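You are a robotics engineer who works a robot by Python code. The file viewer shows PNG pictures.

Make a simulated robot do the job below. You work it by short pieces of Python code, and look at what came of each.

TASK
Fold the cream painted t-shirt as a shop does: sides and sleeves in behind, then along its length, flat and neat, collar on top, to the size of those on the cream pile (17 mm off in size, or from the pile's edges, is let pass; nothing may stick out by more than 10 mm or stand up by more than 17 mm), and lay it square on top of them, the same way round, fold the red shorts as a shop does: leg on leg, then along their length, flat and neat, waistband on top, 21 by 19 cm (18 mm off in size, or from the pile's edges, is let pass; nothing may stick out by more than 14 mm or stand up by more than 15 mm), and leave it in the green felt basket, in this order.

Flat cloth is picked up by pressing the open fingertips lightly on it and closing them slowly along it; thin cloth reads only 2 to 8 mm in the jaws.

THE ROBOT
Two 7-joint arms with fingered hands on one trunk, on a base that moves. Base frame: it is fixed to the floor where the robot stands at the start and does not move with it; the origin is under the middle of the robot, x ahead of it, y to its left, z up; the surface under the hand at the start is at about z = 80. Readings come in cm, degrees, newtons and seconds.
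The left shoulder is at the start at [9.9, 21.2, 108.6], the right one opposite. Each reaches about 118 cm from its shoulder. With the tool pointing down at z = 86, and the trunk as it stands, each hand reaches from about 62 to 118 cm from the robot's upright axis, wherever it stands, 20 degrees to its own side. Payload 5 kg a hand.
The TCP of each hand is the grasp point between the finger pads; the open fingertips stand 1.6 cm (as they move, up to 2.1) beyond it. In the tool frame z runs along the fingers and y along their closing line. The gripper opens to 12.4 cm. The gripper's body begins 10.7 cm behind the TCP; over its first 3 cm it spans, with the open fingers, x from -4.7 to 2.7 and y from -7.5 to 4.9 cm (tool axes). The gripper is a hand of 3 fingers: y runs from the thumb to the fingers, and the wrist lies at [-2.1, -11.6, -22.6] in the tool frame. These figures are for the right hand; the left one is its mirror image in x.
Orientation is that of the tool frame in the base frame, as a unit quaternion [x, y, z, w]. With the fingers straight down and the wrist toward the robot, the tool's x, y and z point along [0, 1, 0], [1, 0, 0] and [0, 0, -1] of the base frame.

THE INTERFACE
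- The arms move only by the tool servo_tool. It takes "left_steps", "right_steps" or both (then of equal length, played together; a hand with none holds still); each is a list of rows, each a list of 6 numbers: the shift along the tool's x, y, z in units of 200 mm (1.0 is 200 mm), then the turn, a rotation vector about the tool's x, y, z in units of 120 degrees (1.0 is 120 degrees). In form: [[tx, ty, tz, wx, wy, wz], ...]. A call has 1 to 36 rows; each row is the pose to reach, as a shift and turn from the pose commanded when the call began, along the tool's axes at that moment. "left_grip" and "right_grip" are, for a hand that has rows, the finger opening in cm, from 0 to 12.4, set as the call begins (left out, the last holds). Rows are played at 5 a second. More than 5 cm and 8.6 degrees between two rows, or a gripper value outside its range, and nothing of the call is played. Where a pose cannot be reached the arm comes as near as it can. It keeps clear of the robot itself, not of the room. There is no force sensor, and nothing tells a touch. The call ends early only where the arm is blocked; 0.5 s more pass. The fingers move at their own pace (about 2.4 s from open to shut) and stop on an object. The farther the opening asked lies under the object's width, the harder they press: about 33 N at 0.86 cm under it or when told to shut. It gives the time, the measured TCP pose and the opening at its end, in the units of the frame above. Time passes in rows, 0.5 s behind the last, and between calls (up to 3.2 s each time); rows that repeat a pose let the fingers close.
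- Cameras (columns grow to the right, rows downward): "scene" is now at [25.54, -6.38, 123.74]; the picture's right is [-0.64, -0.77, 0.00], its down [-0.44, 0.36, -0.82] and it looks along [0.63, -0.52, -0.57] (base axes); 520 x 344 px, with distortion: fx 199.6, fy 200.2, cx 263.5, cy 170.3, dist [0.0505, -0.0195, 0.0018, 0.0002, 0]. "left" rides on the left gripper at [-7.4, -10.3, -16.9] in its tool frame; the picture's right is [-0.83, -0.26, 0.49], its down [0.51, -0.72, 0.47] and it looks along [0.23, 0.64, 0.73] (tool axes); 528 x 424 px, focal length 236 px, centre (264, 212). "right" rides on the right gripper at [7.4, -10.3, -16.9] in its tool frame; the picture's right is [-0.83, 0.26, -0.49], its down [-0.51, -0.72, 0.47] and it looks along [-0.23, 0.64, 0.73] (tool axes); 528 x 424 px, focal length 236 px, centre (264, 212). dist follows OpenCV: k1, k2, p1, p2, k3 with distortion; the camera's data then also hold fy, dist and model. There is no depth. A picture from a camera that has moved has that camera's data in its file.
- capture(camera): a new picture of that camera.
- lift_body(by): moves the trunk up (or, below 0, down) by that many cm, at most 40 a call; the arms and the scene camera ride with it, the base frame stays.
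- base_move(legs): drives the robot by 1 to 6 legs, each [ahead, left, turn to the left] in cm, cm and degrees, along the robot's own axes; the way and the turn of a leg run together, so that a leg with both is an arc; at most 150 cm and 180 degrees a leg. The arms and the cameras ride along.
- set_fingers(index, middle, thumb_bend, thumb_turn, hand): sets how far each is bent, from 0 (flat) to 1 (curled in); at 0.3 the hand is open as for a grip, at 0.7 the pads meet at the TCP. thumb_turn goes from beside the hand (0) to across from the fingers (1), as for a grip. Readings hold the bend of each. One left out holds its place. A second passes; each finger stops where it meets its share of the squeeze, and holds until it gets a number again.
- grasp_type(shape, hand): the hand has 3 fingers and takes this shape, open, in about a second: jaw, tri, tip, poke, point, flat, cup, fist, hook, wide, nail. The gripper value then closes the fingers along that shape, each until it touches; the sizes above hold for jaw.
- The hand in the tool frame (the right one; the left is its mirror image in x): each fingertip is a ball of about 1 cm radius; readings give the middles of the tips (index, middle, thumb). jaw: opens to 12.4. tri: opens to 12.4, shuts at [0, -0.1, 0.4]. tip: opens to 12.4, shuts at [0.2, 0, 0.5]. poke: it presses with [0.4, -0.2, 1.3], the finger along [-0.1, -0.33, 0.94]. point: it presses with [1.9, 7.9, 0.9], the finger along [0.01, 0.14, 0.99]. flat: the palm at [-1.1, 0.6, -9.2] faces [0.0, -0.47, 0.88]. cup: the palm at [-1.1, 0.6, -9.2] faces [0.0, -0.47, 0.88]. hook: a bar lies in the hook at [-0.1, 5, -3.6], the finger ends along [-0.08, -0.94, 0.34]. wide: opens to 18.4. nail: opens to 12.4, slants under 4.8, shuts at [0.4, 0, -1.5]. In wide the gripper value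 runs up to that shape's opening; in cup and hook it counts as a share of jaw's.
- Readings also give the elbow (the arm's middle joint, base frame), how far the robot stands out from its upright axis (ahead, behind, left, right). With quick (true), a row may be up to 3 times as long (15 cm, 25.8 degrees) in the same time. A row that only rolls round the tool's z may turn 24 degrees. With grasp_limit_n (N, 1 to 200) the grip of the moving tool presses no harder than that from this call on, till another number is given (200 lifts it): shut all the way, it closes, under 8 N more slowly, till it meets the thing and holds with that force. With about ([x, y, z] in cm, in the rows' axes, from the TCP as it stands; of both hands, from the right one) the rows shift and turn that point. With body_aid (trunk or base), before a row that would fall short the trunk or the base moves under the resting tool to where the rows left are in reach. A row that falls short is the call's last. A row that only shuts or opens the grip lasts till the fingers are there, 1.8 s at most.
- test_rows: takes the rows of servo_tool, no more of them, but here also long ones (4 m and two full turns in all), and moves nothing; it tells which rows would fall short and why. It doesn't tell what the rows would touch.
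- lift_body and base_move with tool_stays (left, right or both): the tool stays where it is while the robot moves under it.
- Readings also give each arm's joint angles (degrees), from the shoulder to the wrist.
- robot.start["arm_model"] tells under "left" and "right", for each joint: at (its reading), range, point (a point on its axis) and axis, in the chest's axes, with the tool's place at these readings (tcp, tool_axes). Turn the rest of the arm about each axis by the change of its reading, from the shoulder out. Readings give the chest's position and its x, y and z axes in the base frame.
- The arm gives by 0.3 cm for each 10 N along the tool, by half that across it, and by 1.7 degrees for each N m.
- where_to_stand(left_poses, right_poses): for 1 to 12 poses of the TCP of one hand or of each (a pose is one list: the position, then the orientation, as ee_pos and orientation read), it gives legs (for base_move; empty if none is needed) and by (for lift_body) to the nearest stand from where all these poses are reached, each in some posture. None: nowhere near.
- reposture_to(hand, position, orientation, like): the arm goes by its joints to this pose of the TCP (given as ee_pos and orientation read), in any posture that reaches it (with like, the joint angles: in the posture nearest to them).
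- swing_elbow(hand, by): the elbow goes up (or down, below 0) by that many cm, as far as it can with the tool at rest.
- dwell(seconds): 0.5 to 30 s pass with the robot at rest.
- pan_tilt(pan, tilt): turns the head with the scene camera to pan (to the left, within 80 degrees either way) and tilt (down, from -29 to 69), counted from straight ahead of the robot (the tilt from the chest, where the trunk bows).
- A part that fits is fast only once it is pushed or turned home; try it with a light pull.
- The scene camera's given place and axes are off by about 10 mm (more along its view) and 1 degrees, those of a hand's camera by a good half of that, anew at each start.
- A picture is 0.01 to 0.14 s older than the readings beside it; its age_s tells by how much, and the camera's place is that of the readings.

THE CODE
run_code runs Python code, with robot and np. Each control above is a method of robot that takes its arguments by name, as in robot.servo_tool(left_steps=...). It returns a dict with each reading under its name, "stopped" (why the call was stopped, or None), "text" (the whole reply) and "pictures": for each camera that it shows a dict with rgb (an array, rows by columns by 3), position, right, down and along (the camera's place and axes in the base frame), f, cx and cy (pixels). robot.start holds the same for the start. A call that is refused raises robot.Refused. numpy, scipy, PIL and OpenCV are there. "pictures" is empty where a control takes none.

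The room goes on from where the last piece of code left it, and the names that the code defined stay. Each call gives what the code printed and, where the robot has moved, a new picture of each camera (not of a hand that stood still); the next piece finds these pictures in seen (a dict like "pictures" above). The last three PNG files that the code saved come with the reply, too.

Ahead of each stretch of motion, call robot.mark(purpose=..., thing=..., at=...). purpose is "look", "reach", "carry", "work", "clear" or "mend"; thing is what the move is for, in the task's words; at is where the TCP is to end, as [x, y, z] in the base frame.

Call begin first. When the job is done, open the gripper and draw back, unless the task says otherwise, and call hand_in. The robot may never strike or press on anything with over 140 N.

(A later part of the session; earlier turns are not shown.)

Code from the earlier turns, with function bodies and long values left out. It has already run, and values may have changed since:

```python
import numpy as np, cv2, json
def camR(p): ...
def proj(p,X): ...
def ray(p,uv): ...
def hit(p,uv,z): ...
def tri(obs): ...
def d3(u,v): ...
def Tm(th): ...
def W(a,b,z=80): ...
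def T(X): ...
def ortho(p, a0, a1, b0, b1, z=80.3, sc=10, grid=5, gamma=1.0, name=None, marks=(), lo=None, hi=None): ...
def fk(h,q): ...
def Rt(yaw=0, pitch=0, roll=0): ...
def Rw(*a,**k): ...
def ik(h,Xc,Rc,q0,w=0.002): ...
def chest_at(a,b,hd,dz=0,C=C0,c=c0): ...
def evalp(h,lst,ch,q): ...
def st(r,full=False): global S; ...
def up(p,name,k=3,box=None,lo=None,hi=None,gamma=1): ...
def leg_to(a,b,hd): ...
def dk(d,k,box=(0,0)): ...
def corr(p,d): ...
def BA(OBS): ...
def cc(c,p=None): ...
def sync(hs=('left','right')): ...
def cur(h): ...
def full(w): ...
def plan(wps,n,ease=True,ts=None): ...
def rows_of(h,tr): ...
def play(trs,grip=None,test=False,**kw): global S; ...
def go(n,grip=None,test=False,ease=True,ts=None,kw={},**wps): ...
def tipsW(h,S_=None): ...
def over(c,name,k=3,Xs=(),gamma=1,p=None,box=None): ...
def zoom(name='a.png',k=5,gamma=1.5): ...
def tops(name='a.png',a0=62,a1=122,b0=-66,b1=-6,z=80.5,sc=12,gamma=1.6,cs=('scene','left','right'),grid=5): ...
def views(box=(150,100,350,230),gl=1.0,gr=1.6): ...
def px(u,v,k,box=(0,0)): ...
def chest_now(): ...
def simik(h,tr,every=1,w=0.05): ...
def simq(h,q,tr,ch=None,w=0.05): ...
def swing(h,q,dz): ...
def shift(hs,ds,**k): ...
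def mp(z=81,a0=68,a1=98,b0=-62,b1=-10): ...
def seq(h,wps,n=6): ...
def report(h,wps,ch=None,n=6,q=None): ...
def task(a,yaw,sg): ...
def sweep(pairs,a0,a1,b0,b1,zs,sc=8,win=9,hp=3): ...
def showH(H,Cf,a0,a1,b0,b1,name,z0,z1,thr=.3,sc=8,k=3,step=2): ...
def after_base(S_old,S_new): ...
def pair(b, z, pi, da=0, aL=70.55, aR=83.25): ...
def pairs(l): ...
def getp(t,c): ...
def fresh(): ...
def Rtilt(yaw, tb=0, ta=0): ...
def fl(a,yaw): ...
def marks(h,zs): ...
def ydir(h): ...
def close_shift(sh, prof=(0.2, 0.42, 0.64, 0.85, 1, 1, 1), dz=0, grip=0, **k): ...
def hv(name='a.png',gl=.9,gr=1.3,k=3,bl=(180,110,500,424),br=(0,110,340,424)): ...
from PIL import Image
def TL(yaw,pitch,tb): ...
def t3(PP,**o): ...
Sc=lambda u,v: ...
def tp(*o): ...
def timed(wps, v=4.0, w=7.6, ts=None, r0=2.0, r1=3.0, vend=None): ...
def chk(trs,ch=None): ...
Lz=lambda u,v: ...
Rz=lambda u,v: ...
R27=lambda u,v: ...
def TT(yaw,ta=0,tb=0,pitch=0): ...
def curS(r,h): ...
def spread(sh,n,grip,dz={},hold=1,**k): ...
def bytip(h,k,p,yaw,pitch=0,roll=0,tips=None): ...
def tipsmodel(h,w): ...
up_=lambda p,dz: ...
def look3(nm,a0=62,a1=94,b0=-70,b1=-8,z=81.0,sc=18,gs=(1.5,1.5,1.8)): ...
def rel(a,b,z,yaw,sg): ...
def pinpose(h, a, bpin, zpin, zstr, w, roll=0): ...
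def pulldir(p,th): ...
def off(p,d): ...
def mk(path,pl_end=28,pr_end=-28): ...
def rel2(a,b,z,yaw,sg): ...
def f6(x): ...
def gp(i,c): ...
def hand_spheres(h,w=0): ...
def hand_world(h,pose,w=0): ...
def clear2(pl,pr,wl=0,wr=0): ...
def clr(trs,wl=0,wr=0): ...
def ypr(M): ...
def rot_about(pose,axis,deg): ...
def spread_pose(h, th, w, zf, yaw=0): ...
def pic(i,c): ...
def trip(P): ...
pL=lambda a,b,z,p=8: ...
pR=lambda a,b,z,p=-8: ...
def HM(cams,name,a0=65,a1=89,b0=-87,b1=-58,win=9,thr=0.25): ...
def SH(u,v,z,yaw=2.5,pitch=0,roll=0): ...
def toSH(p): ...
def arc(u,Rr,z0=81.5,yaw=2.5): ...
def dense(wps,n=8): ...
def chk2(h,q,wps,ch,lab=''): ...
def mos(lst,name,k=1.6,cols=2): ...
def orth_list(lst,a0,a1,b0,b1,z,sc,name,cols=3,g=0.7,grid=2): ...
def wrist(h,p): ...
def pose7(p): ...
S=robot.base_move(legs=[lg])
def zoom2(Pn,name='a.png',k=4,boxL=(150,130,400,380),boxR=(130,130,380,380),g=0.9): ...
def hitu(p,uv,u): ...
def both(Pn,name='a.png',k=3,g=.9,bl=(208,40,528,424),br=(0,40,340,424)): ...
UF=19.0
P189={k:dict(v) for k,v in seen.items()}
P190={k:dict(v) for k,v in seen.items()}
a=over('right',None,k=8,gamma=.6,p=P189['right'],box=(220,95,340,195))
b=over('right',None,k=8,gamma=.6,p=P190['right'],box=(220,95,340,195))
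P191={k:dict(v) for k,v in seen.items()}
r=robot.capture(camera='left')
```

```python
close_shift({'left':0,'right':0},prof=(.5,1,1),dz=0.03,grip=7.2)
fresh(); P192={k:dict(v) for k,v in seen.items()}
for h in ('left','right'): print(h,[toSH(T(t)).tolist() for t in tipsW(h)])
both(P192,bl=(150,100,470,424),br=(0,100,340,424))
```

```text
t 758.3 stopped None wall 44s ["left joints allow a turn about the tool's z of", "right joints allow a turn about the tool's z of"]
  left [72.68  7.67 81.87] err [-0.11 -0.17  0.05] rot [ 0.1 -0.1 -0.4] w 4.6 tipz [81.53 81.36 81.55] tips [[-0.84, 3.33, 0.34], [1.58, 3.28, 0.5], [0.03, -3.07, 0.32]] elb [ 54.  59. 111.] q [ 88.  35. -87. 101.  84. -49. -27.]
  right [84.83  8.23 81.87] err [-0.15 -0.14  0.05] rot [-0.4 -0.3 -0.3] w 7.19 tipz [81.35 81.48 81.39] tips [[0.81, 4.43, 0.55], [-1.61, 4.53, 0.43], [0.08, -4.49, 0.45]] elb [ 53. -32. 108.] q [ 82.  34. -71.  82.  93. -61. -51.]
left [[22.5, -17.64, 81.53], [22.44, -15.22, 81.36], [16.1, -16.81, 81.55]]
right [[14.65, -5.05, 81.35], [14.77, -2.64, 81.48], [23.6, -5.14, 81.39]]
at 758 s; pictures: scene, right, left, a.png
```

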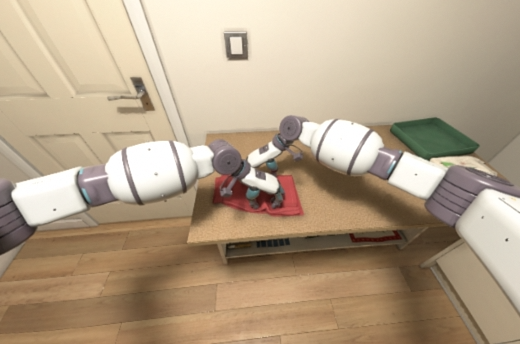

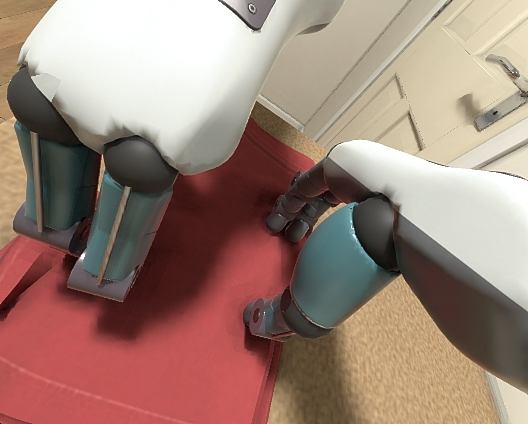

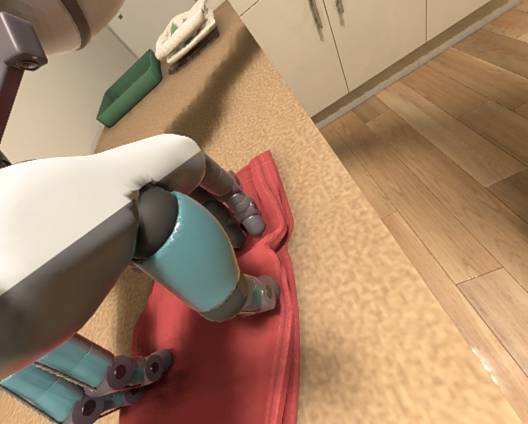

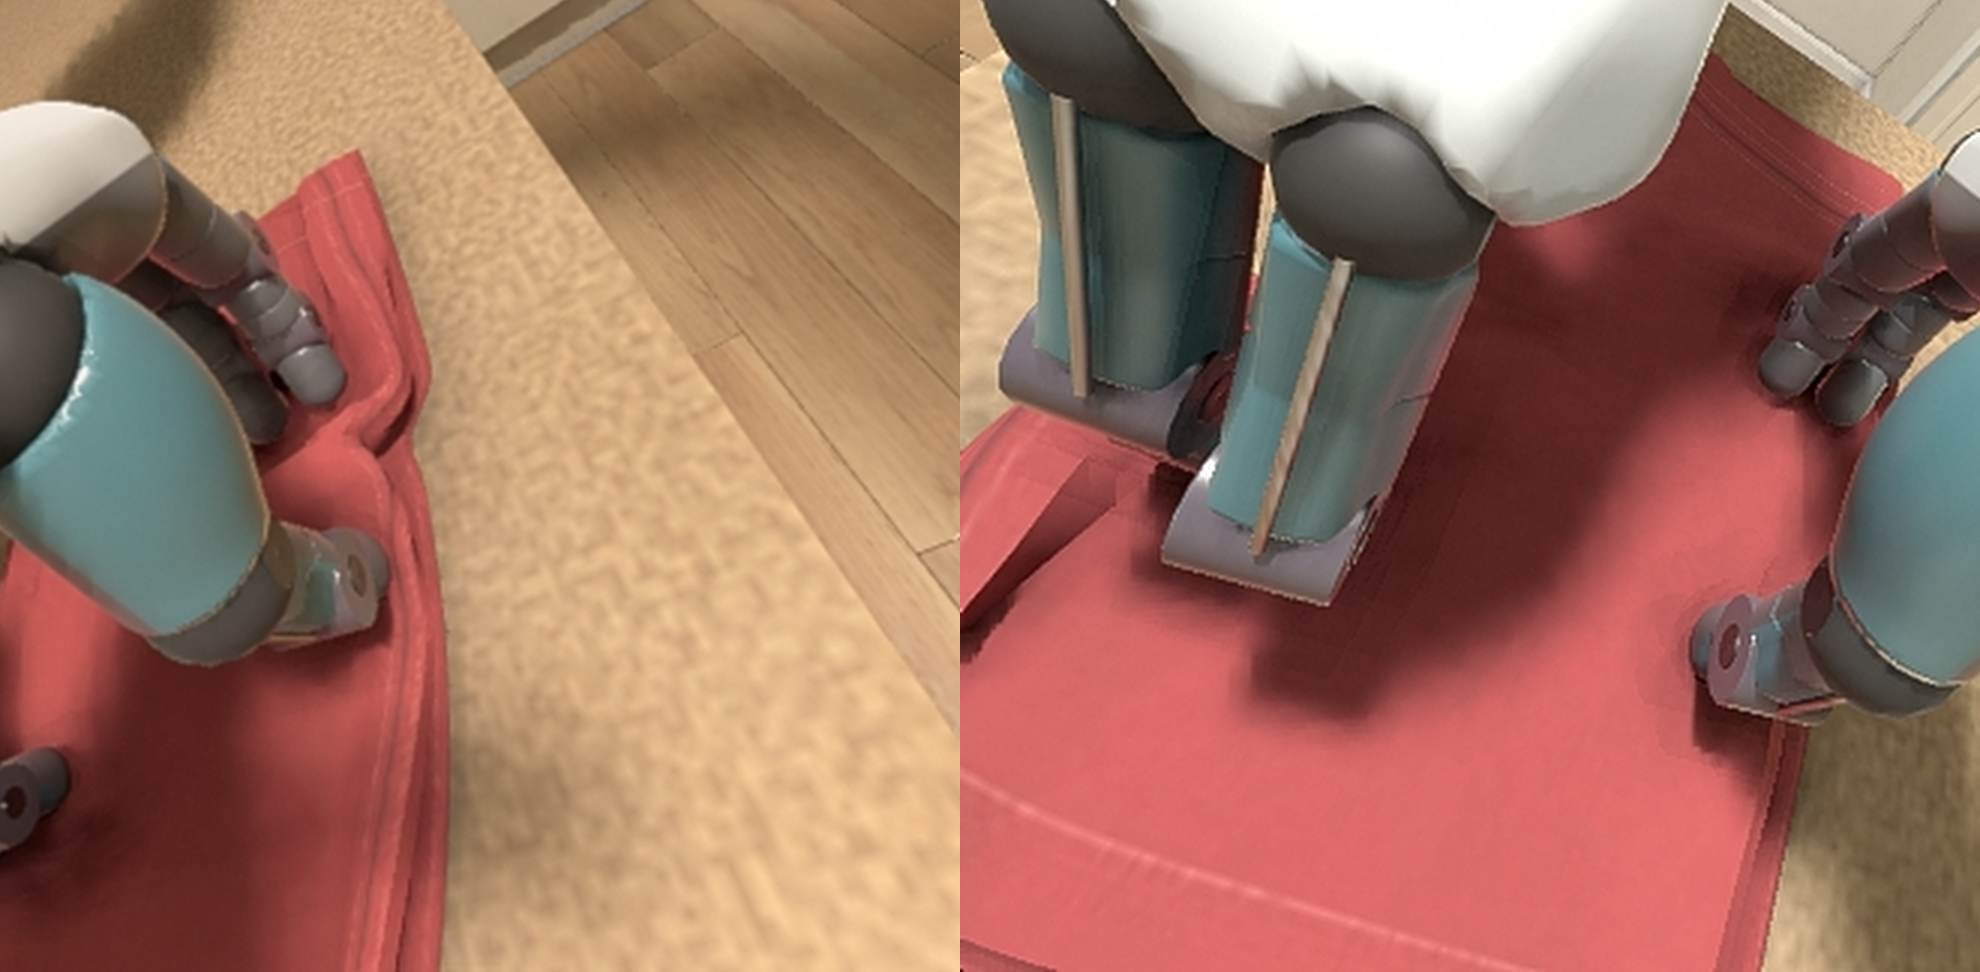

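```python
shift(('left','right'),[(0,0,z) for z in (.1,.25,.5,.9,1.5,2.2,2.9,3.3)],grip={'left':6.2,'right':6.8})
fresh(); P193={k:dict(v) for k,v in seen.items()}
both(P193,bl=(150,100,470,424),br=(0,100,340,424))
```

```text
t 760.5 stopped None wall 27s ["left joints allow a turn about the tool's z of", "right joints allow a turn about the tool's z of"]
  left [72.88  7.54 85.19] err [ 0.09 -0.3   0.07] rot [ 0.1 -0.1 -0.4] w 6.23 tipz [84.69 84.69 84.8 ] tips [[-0.76, 4.04, 0.5], [1.61, 4.1, 0.49], [0.0, -4.18, 0.4]] elb [ 55.  59. 113.] q [ 90.  36. -86. 103.  85. -50. -25.]
  right [84.97  8.21 84.95] err [-0.01 -0.16 -0.17] rot [-0.2 -0.2 -0.3] w 6.73 tipz [84.41 84.5  84.49] tips [[0.81, 4.43, 0.55], [-1.48, 4.25, 0.47], [0.08, -4.49, 0.45]] elb [ 53. -33. 110.] q [ 84.  35. -72.  84.  94. -62. -48.]
at 760 s; pictures: scene, right, left, a.png
```

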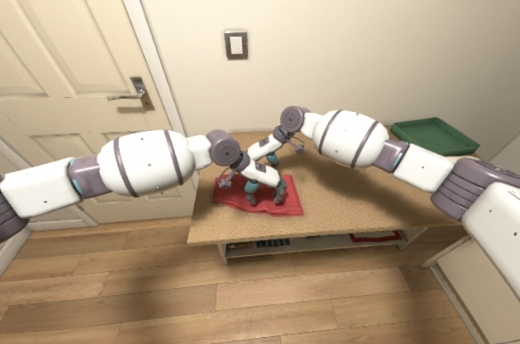

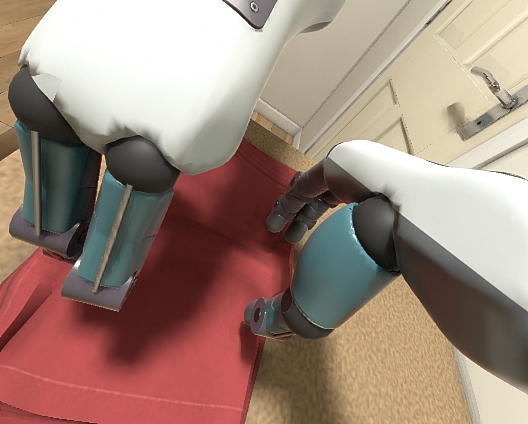

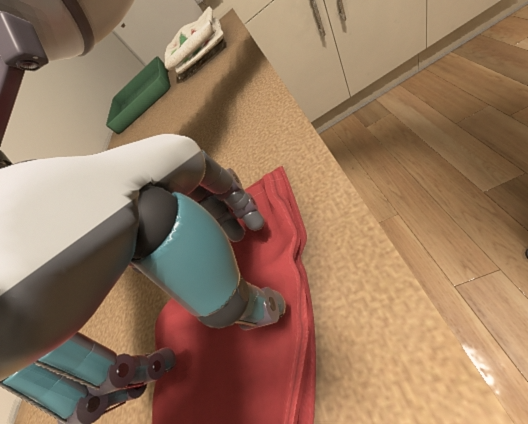

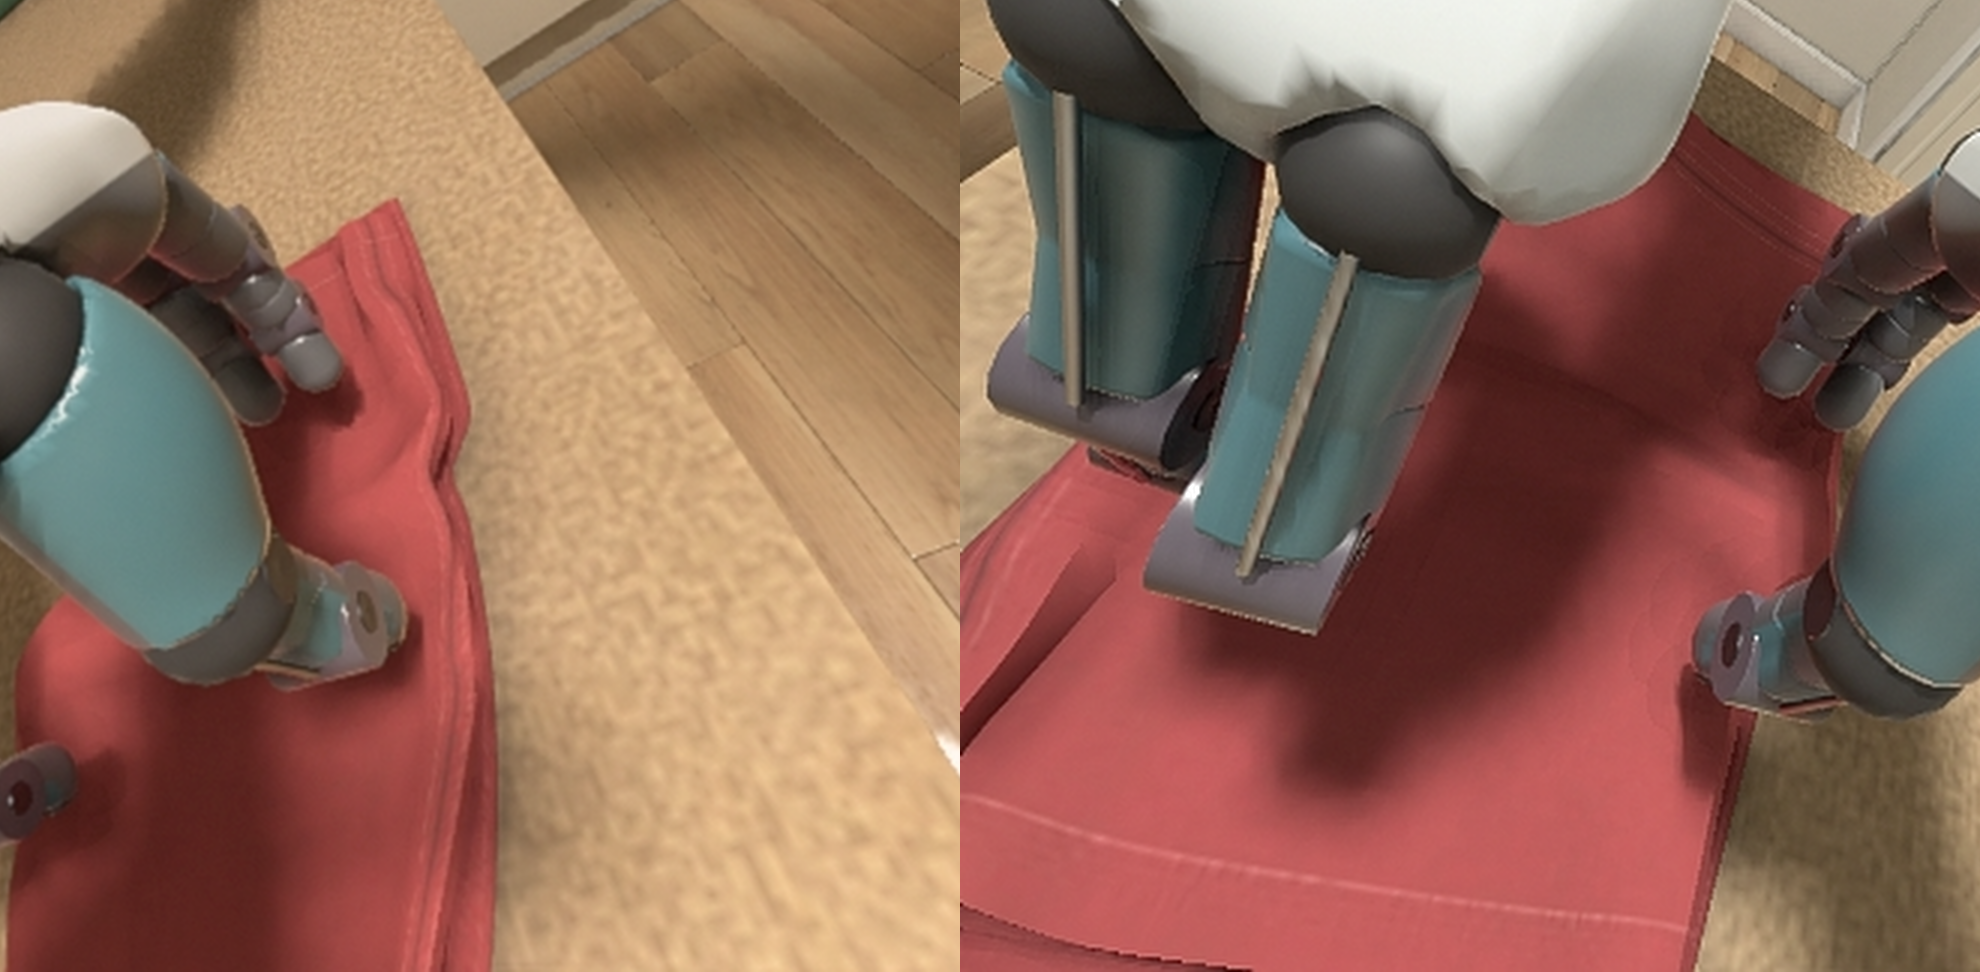

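```python
for sep in (8.5,9,9.5):
    for rl,rr,yl,yr in ((0,0,-87.5,92.5),(6,2,-87.5,92.5),(8,0,-87.5,87),(10,0,-87.5,87),(5,5,-87.5,87),(8,0,-95,85)):
        out=[]
        for pl,pr_,extra in ((0,0,0),(20,-20,10),(30,-30,10)):
            out.append(round(float(clear2(np.array(SH(1,-12,82,yl,pl,rl+extra)),np.array(SH(1,-12+sep,82,yr,pr_,rr-extra)),4,4)),1))
        print(sep,rl,rr,yl,yr,out)
```

```text
8.5 0 0 -87.5 92.5 [1.0, 0.8, 0.8]
8.5 6 2 -87.5 92.5 [2.9, 2.7, 2.7]
8.5 8 0 -87.5 87 [2.6, 2.9, 3.1]
8.5 10 0 -87.5 87 [3.0, 3.1, 3.2]
8.5 5 5 -87.5 87 [3.0, 3.4, 3.6]
8.5 8 0 -95 85 [2.8, 2.7, 2.7]
9 0 0 -87.5 92.5 [1.5, 1.3, 1.3]
9 6 2 -87.5 92.5 [3.4, 3.2, 3.2]
9 8 0 -87.5 87 [3.1, 3.1, 3.2]
9 10 0 -87.5 87 [3.5, 3.1, 3.3]
9 5 5 -87.5 87 [3.5, 3.6, 3.7]
9 8 0 -95 85 [3.3, 2.9, 3.1]
9.5 0 0 -87.5 92.5 [2.0, 1.8, 1.8]
9.5 6 2 -87.5 92.5 [3.9, 3.7, 3.7]
9.5 8 0 -87.5 87 [3.6, 3.1, 3.2]
9.5 10 0 -87.5 87 [3.8, 3.1, 3.3]
9.5 5 5 -87.5 87 [4.0, 3.6, 3.8]
9.5 8 0 -95 85 [3.5, 2.9, 3.1]
at 760 s; pictures: none, as the robot has not moved
```

```python
BC=np.array([104.8,-77.0]); bang=np.radians(7.0); BX=np.array([np.sin(bang),-np.cos(bang)]); BY=np.array([np.cos(bang),np.sin(bang)])
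def BK(x,y,z,yaw=0,pitch=0,roll=0):
    p=BC+(x-12.65)*BX+y*BY; return (p[0],p[1],z,yaw,pitch,roll)
def toBK(p): d=np.array(p[:2])-BC; return np.r_[d@BX+12.65,d@BY,p[2:3]].round(2)
C0,c0=chest_now(); b0=T(list(S['robot x, y, heading'][:2])+[0]); print(b0,c0)
qL=chk2('left',S['left_joint angles'],[cur('left'),SH(10,-14,88,-87.5,0,3),SH(1.7,-12,81.6,-87.5,0,5),(80,12,100,-86,0,9),(83.3,-5.5,120,-83,0,15)],(C0,c0))
qR=chk2('right',S['right_joint angles'],[cur('right'),SH(10,-3.5,88,87,0,0),SH(1.7,-3,81.6,87,0,0),(89,12.4,100,88,0,-4),(92.2,-4.4,120,91.5,0,-10)],(C0,c0))
for ba,bb in ((31,-55),(31,-58),(34,-57)):
    ch=(C0,c0+np.array([ba-b0[0],bb-b0[1],0]))
    chk2('left',qL,[(83.3+ba-b0[0],-5.5+bb-b0[1],120,-83,0,15),BK(9,-.8,113,-83,-5,15),BK(24.5,-.8,100.5,-83,-5,15),BK(15,-.8,93,-83,15,15),BK(6,-.8,83.5,-83,25,15)],ch,(ba,bb))
    chk2('right',qR,[(92.2+ba-b0[0],-4.4+bb-b0[1],120,91.5,0,-10),BK(9,8.2,113,91.5,5,-10),BK(24.5,8.2,100.5,91.5,5,-10),BK(15,8.2,93,91.5,-15,-10),BK(6,8.2,83.5,91.5,-25,-10)],ch,(ba,bb))
print(wrist('right',BK(24.5,8.2,100.5,91.5,5,-10)),wrist('right',BK(6,8.2,83.5,91.5,-25,-10)))
```

```text
[10.67358337 12.56851296  0.        ] [ 14.96665781  12.95219495 129.26      ]
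 left maxstep 4.0 |q6|min 48.0 err 0.0 marg 39.0 end [116.  19. -77.  92.  86. -65. -13.] elb [ 63.  46. 132.] elbzmin 113.0
 right maxstep 2.0 |q6|min 58.0 err 0.0 marg 31.0 end [106.  40. -61.  79. 105. -84. -56.] elb [ 55. -37. 126.] elbzmin 108.0
(31, -55) left maxstep 4.0 |q6|min 17.0 err 0.2 marg 22.0 end [ 85.  29. -88.  92.  77. -17. -29.] elb [ 76. -13. 108.] elbzmin 108.0
(31, -55) right maxstep 4.0 |q6|min 72.0 err 0.0 marg 31.0 end [ 91.  32. -78.  78.  76. -72. -53.] elb [ 76. -99. 113.] elbzmin 113.0
(31, -58) left maxstep 4.0 |q6|min 18.0 err 0.2 marg 25.0 end [ 84.  32. -86.  94.  82. -18. -35.] elb [ 74. -14. 108.] elbzmin 108.0
(31, -58) right maxstep 4.0 |q6|min 72.0 err 0.0 marg 31.0 end [ 91.  30. -79.  77.  75. -72. -51.] elb [  77. -100.  113.] elbzmin 113.0
(34, -57) left maxstep 3.0 |q6|min 15.0 err 0.2 marg 25.0 end [ 86.  33. -91.  98.  69. -15. -20.] elb [ 78. -13. 109.] elbzmin 109.0
(34, -57) right maxstep 4.0 |q6|min 72.0 err 0.0 marg 31.0 end [ 90.  33. -78.  84.  74. -72. -48.] elb [  79. -101.  113.] elbzmin 113.0
[ 112.9 -101.3  122. ] [110.3 -70.4 108.9]
at 760 s; pictures: none, as the robot has not moved
```

```python
robot.mark(purpose='reach',thing='red shorts',at=[float(x) for x in W(*SH(1.7,-12,81.6)[:3])])
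trs=timed({'left':[SH(11,-14.3,87.5,-87.5,0,3),SH(1.7,-12,86,-87.5,0,5)],'right':[SH(11,-3.7,87.5,87,0,0),SH(1.7,-3,86,87,0,0)]},v=3.2); chk(trs); clr(trs,5,5)
r=play(trs,test=True); assert 'every row is in reach' in r['text']
play(trs,grip=4.2); fresh(); P194={k:dict(v) for k,v in seen.items()}
both(P194,bl=(150,100,470,424),br=(0,100,340,424))
orth_list([(P194,'left'),(P194,'right'),(P194,'scene')],68,92,10,34,81.4,27,'b.png',g=0.7,cols=3)
```

```text
left 9 rows; maxstep 4.0 |q6|min 51.0 err 0.1 marg 39.0 end [ 89.  52. -82. 103.  95. -51. -46.] elb [ 47.  69. 116.]
right 9 rows; maxstep 3.0 |q6|min 60.0 err 0.0 marg 41.0 end [ 88.  18. -75.  77.  87. -60. -38.] elb [ 59. -20. 110.]
hand clearance 2.4
every row is in reach
left fingertips at the last pose, as now bent (base frame): [[78.3, -10.9, 85.5], [80.5, -11.8, 85.7], [81.9, -3.5, 85.6]]
right fingertips at the last pose, as now bent (base frame): [[90.0, -6.4, 85.4], [92.0, -7.6, 85.4], [86.8, -14.8, 85.5]]
t 762.8 stopped None wall 3s ["left joints allow a turn about the tool's z of", "right joints allow a turn about the tool's z of"]
  left [76.84 25.17 86.  ] err [ 0.1  -0.16  0.  ] rot [ 0.1 -0.  -0.4] w 4.11 tipz [85.43 85.59 85.7 ] tips [[-0.82, 3.07, 0.5], [1.64, 2.99, 0.55], [0.0, -3.16, 0.31]] elb [ 47.  69. 116.] q [ 89.  52. -82. 103.  95. -51. -46.]
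  right [85.76 25.24 85.95] err [ 0.03 -0.48 -0.05] rot [-0.2 -0.2 -0.3] w 4.26 tipz [85.47 85.52 85.61] tips [[0.94, 3.04, 0.49], [-1.52, 3.14, 0.44], [-0.03, -3.1, 0.33]] elb [ 59. -21. 109.] q [ 88.  18. -75.  77.  87. -60. -38.]
at 763 s; pictures: scene, right, left, a.png, b.png
```

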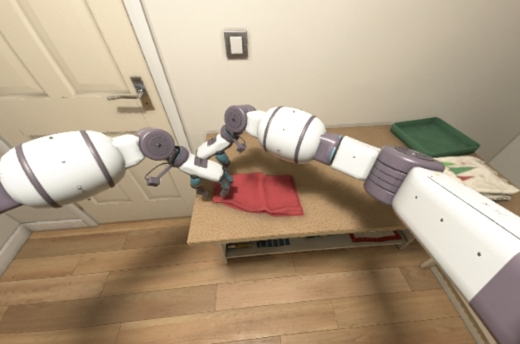

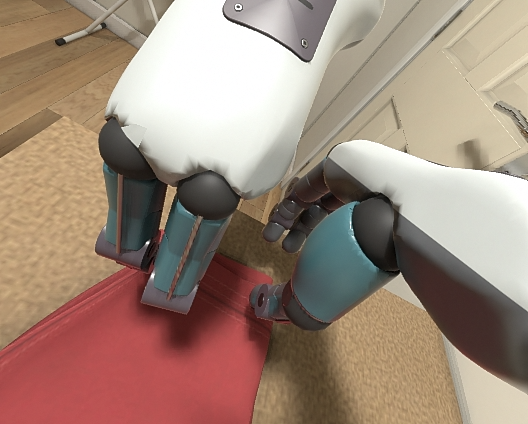

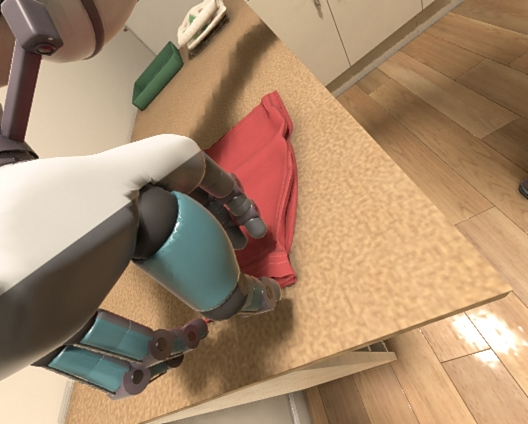

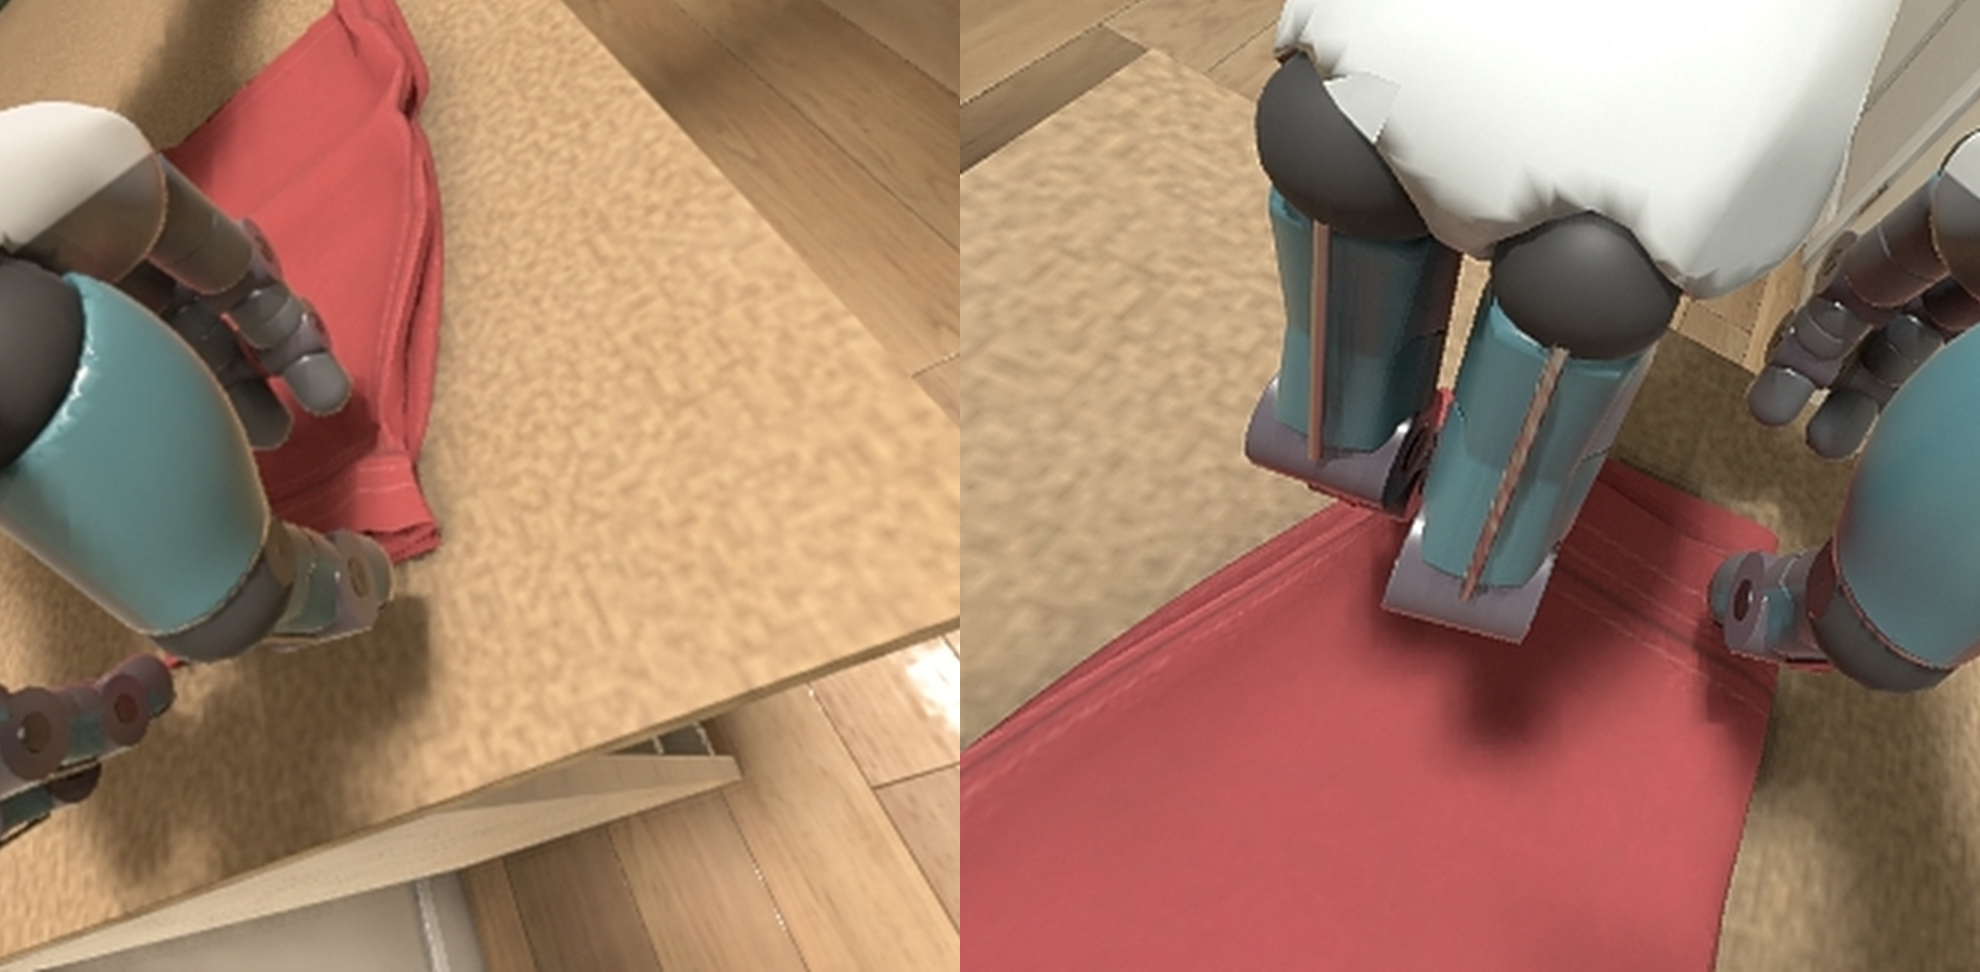

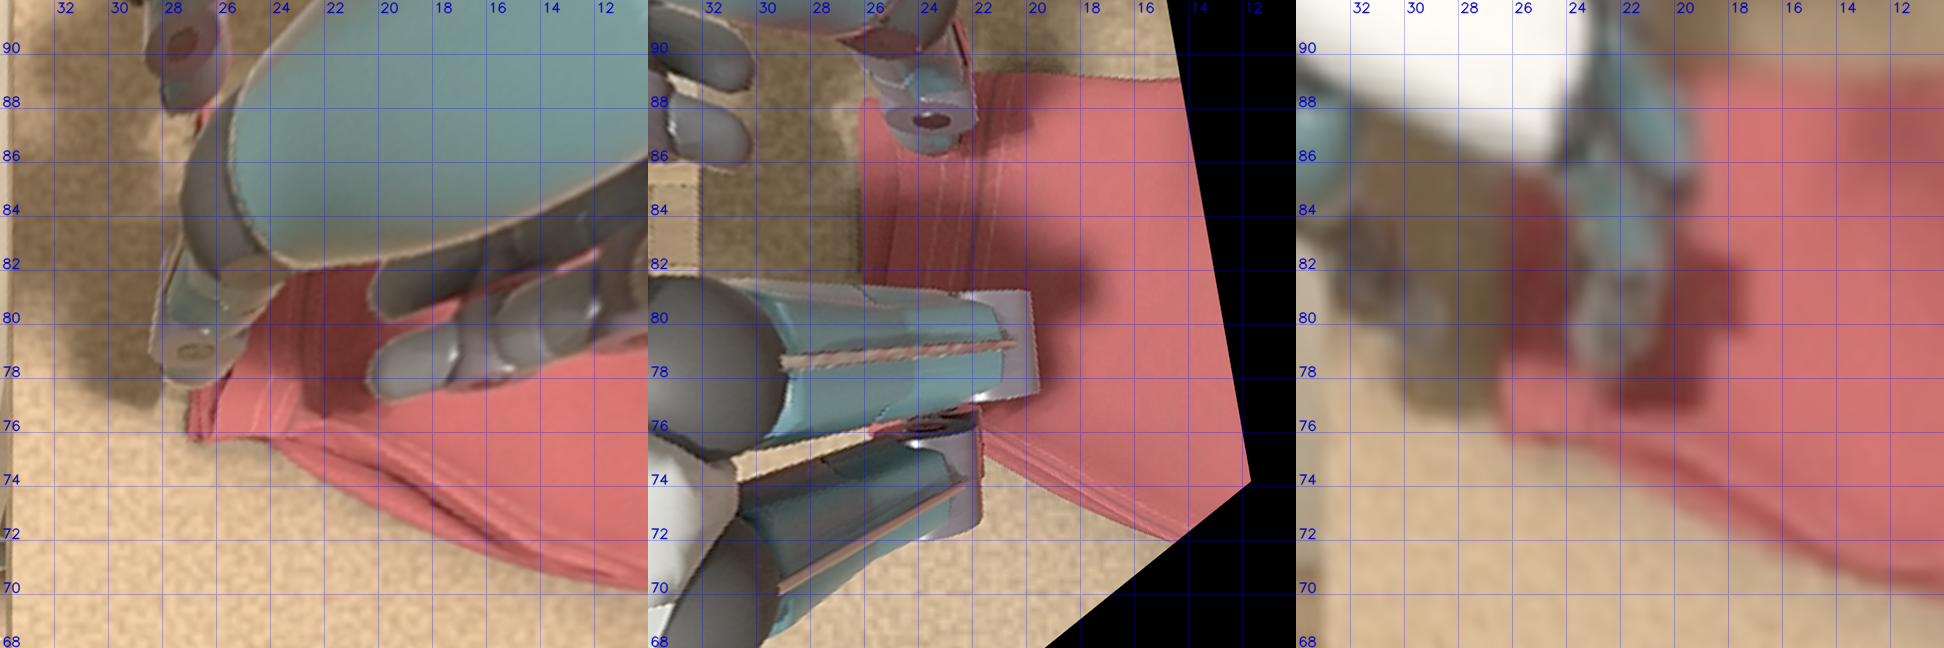

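```python
trs=timed({'left':[(77.2,25.05,83.5,-88,4,4),(77.2,25.05,81.45,-88,4,4)],'right':[(85.9,24.7,83.5,88,-4,0),(85.9,24.7,81.45,88,-4,0)]},v=1.5,vend=0.4); chk(trs); clr(trs,4,4.2)
play(trs,grip={'left':3.8,'right':4.2}); fresh(); P195={k:dict(v) for k,v in seen.items()}
for h in ('left','right'): print(h,[T(t).round(2).tolist() for t in tipsW(h)])
zoom2(P195,g=.7)
```

```text
left 8 rows; maxstep 3.0 |q6|min 47.0 err 0.1 marg 41.0 end [ 84.  50. -81.  99. 100. -47. -55.] elb [ 46.  69. 113.]
right 8 rows; maxstep 1.0 |q6|min 61.0 err 0.0 marg 40.0 end [ 87.  17. -77.  73.  85. -61. -40.] elb [ 59. -19. 108.]
hand clearance 2.1
t 765.0 stopped None wall 15s ["left joints allow a turn about the tool's z of", "right joints allow a turn about the tool's z of"]
  left [77.28 24.85 81.87] err [ 0.08 -0.2   0.42] rot [-0.   0.  -0.4] w 3.9 tipz [81.58 81.76 81.39] tips [[-0.86, 2.93, 0.44], [1.68, 2.84, 0.43], [0.05, -2.98, 0.28]] elb [ 47.  68. 113.] q [ 84.  50. -81.  98. 100. -48. -54.]
  right [85.89 24.65 81.84] err [-0.01 -0.05  0.39] rot [-0.6  0.  -0.1] w 4.24 tipz [81.16 81.21 81.64] tips [[0.79, 2.91, 0.51], [-1.52, 3.14, 0.44], [0.04, -3.23, 0.39]] elb [ 59. -19. 109.] q [ 87.  17. -77.  73.  86. -60. -41.]
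left [[76.58, 21.86, 81.58], [79.1, 22.06, 81.76], [77.23, 27.8, 81.39]]
right [[85.2, 27.55, 81.16], [87.52, 27.71, 81.21], [85.74, 21.41, 81.64]]
at 765 s; pictures: scene, right, left, a.png
```

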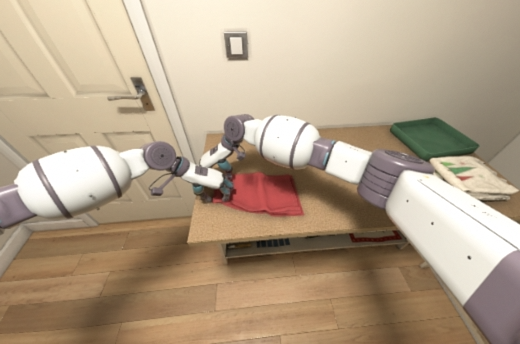

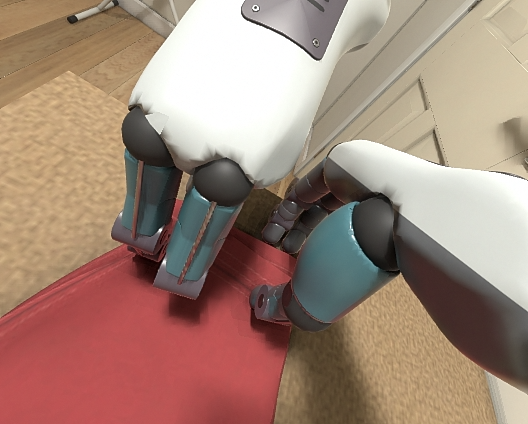

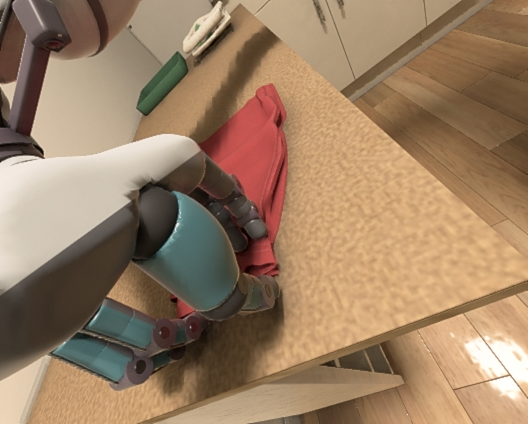

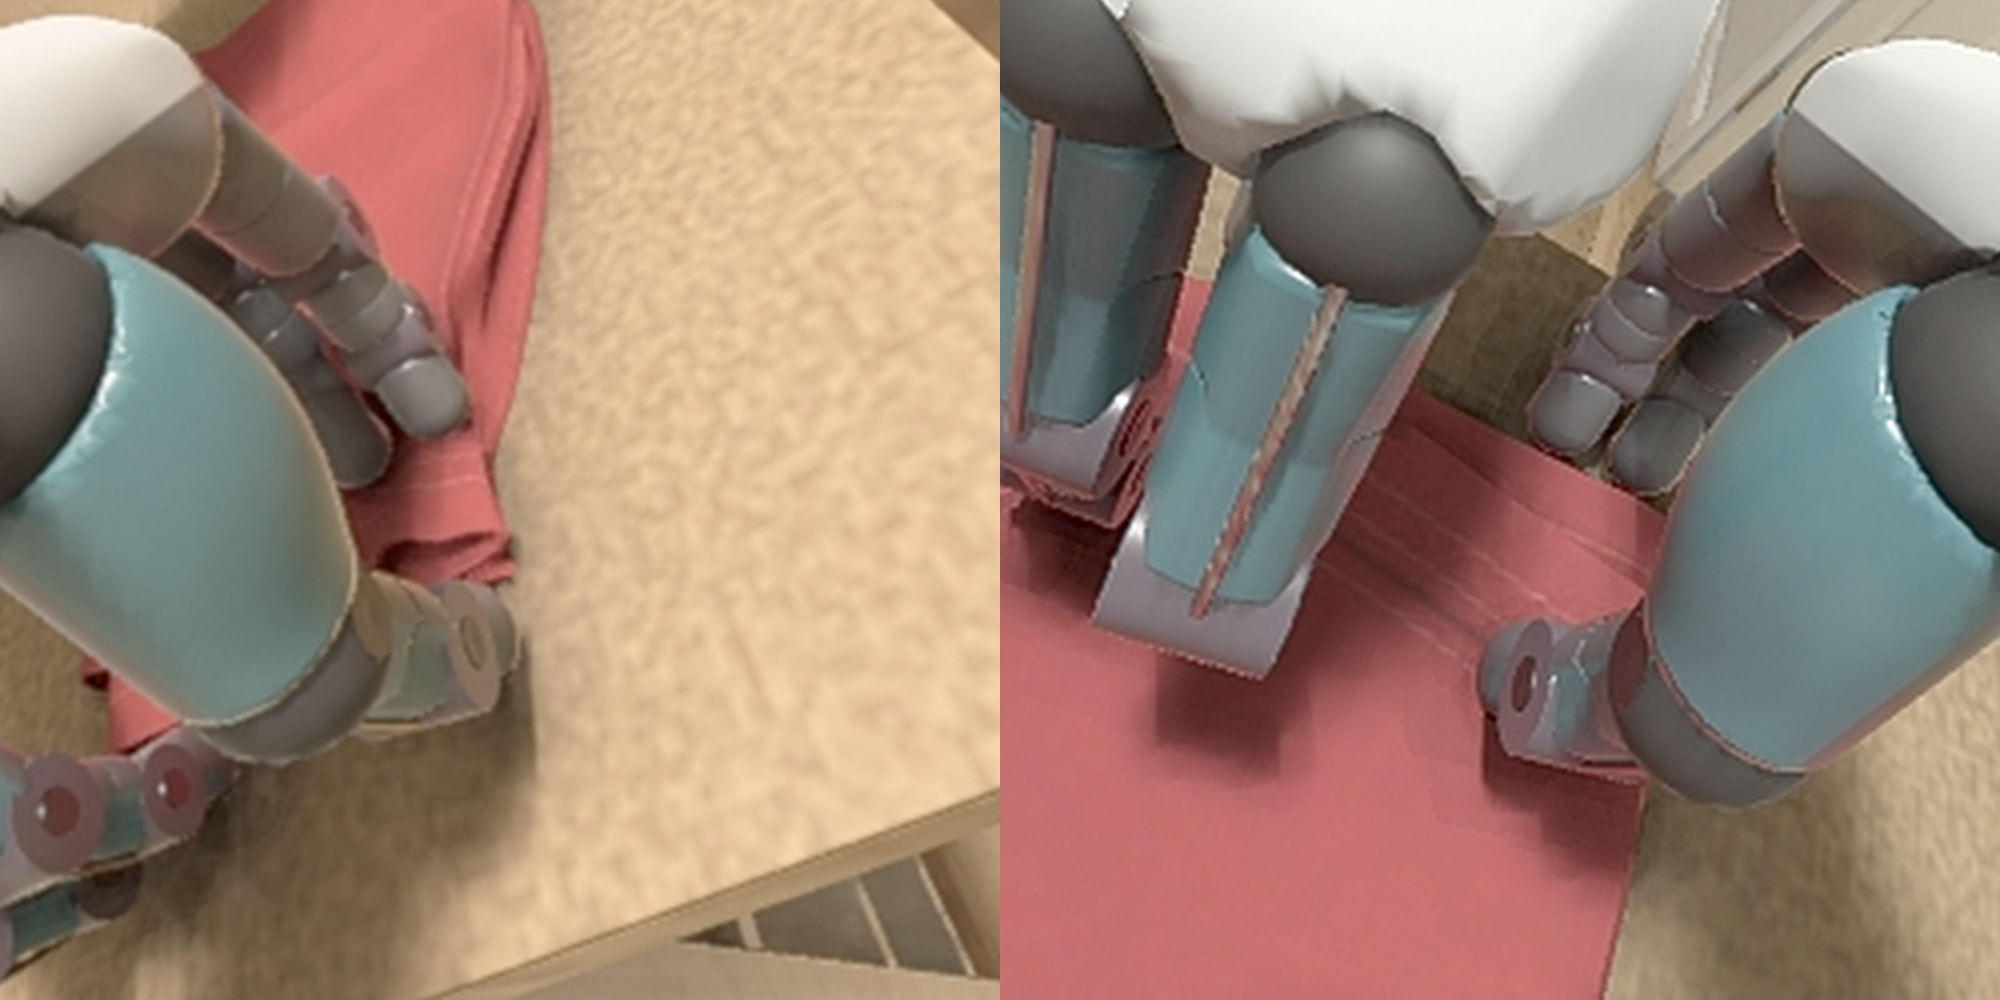

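```python
prof=(.2,.42,.64,.85,1,1,1,1)
trs={'left':np.array([(77.2,25.05-1.3*f,81.45+0.1*f,-88,4+5*f,4) for f in prof]),'right':np.array([(85.9,24.7-1.1*f,81.45+0.05*f,88,-4-5*f,0) for f in prof])}
play(trs,grip=0,grasp_limit_n=22); fresh(); P196={k:dict(v) for k,v in seen.items()}
for h in ('left','right'): print(h,[T(t).round(2).tolist() for t in tipsW(h)])
zoom2(P196,g=.7)
```

```text
t 767.1 stopped None wall 32s ["left joints allow a turn about the tool's z of", "right joints allow a turn about the tool's z of"]
  left [77.11 23.94 82.16] err [-0.09  0.19  0.61] rot [ 0.9  0.1 -0.1] w 0.0 tipz [81.58 81.68 81.3 ] tips [[-0.79, 0.62, 0.62], [1.58, 0.46, 0.67], [0.11, -2.33, 0.55]] elb [ 46.  69. 112.] q [ 82.  50. -80.  98. 104. -45. -58.]
  right [85.7  23.69 81.9 ] err [-0.2   0.09  0.4 ] rot [-0.4 -0.5  0.3] w 0.0 tipz [81.1  81.1  81.61] tips [[0.77, 1.05, 0.64], [-1.58, 0.76, 0.71], [0.07, -1.32, 0.49]] elb [ 60. -19. 110.] q [ 88.  16. -79.  73.  83. -63. -38.]
left [[76.39, 23.21, 81.58], [78.75, 23.47, 81.68], [77.17, 26.18, 81.3]]
right [[84.98, 24.66, 81.1], [87.31, 24.27, 81.1], [85.58, 22.31, 81.61]]
at 767 s; pictures: scene, right, left, a.png
```

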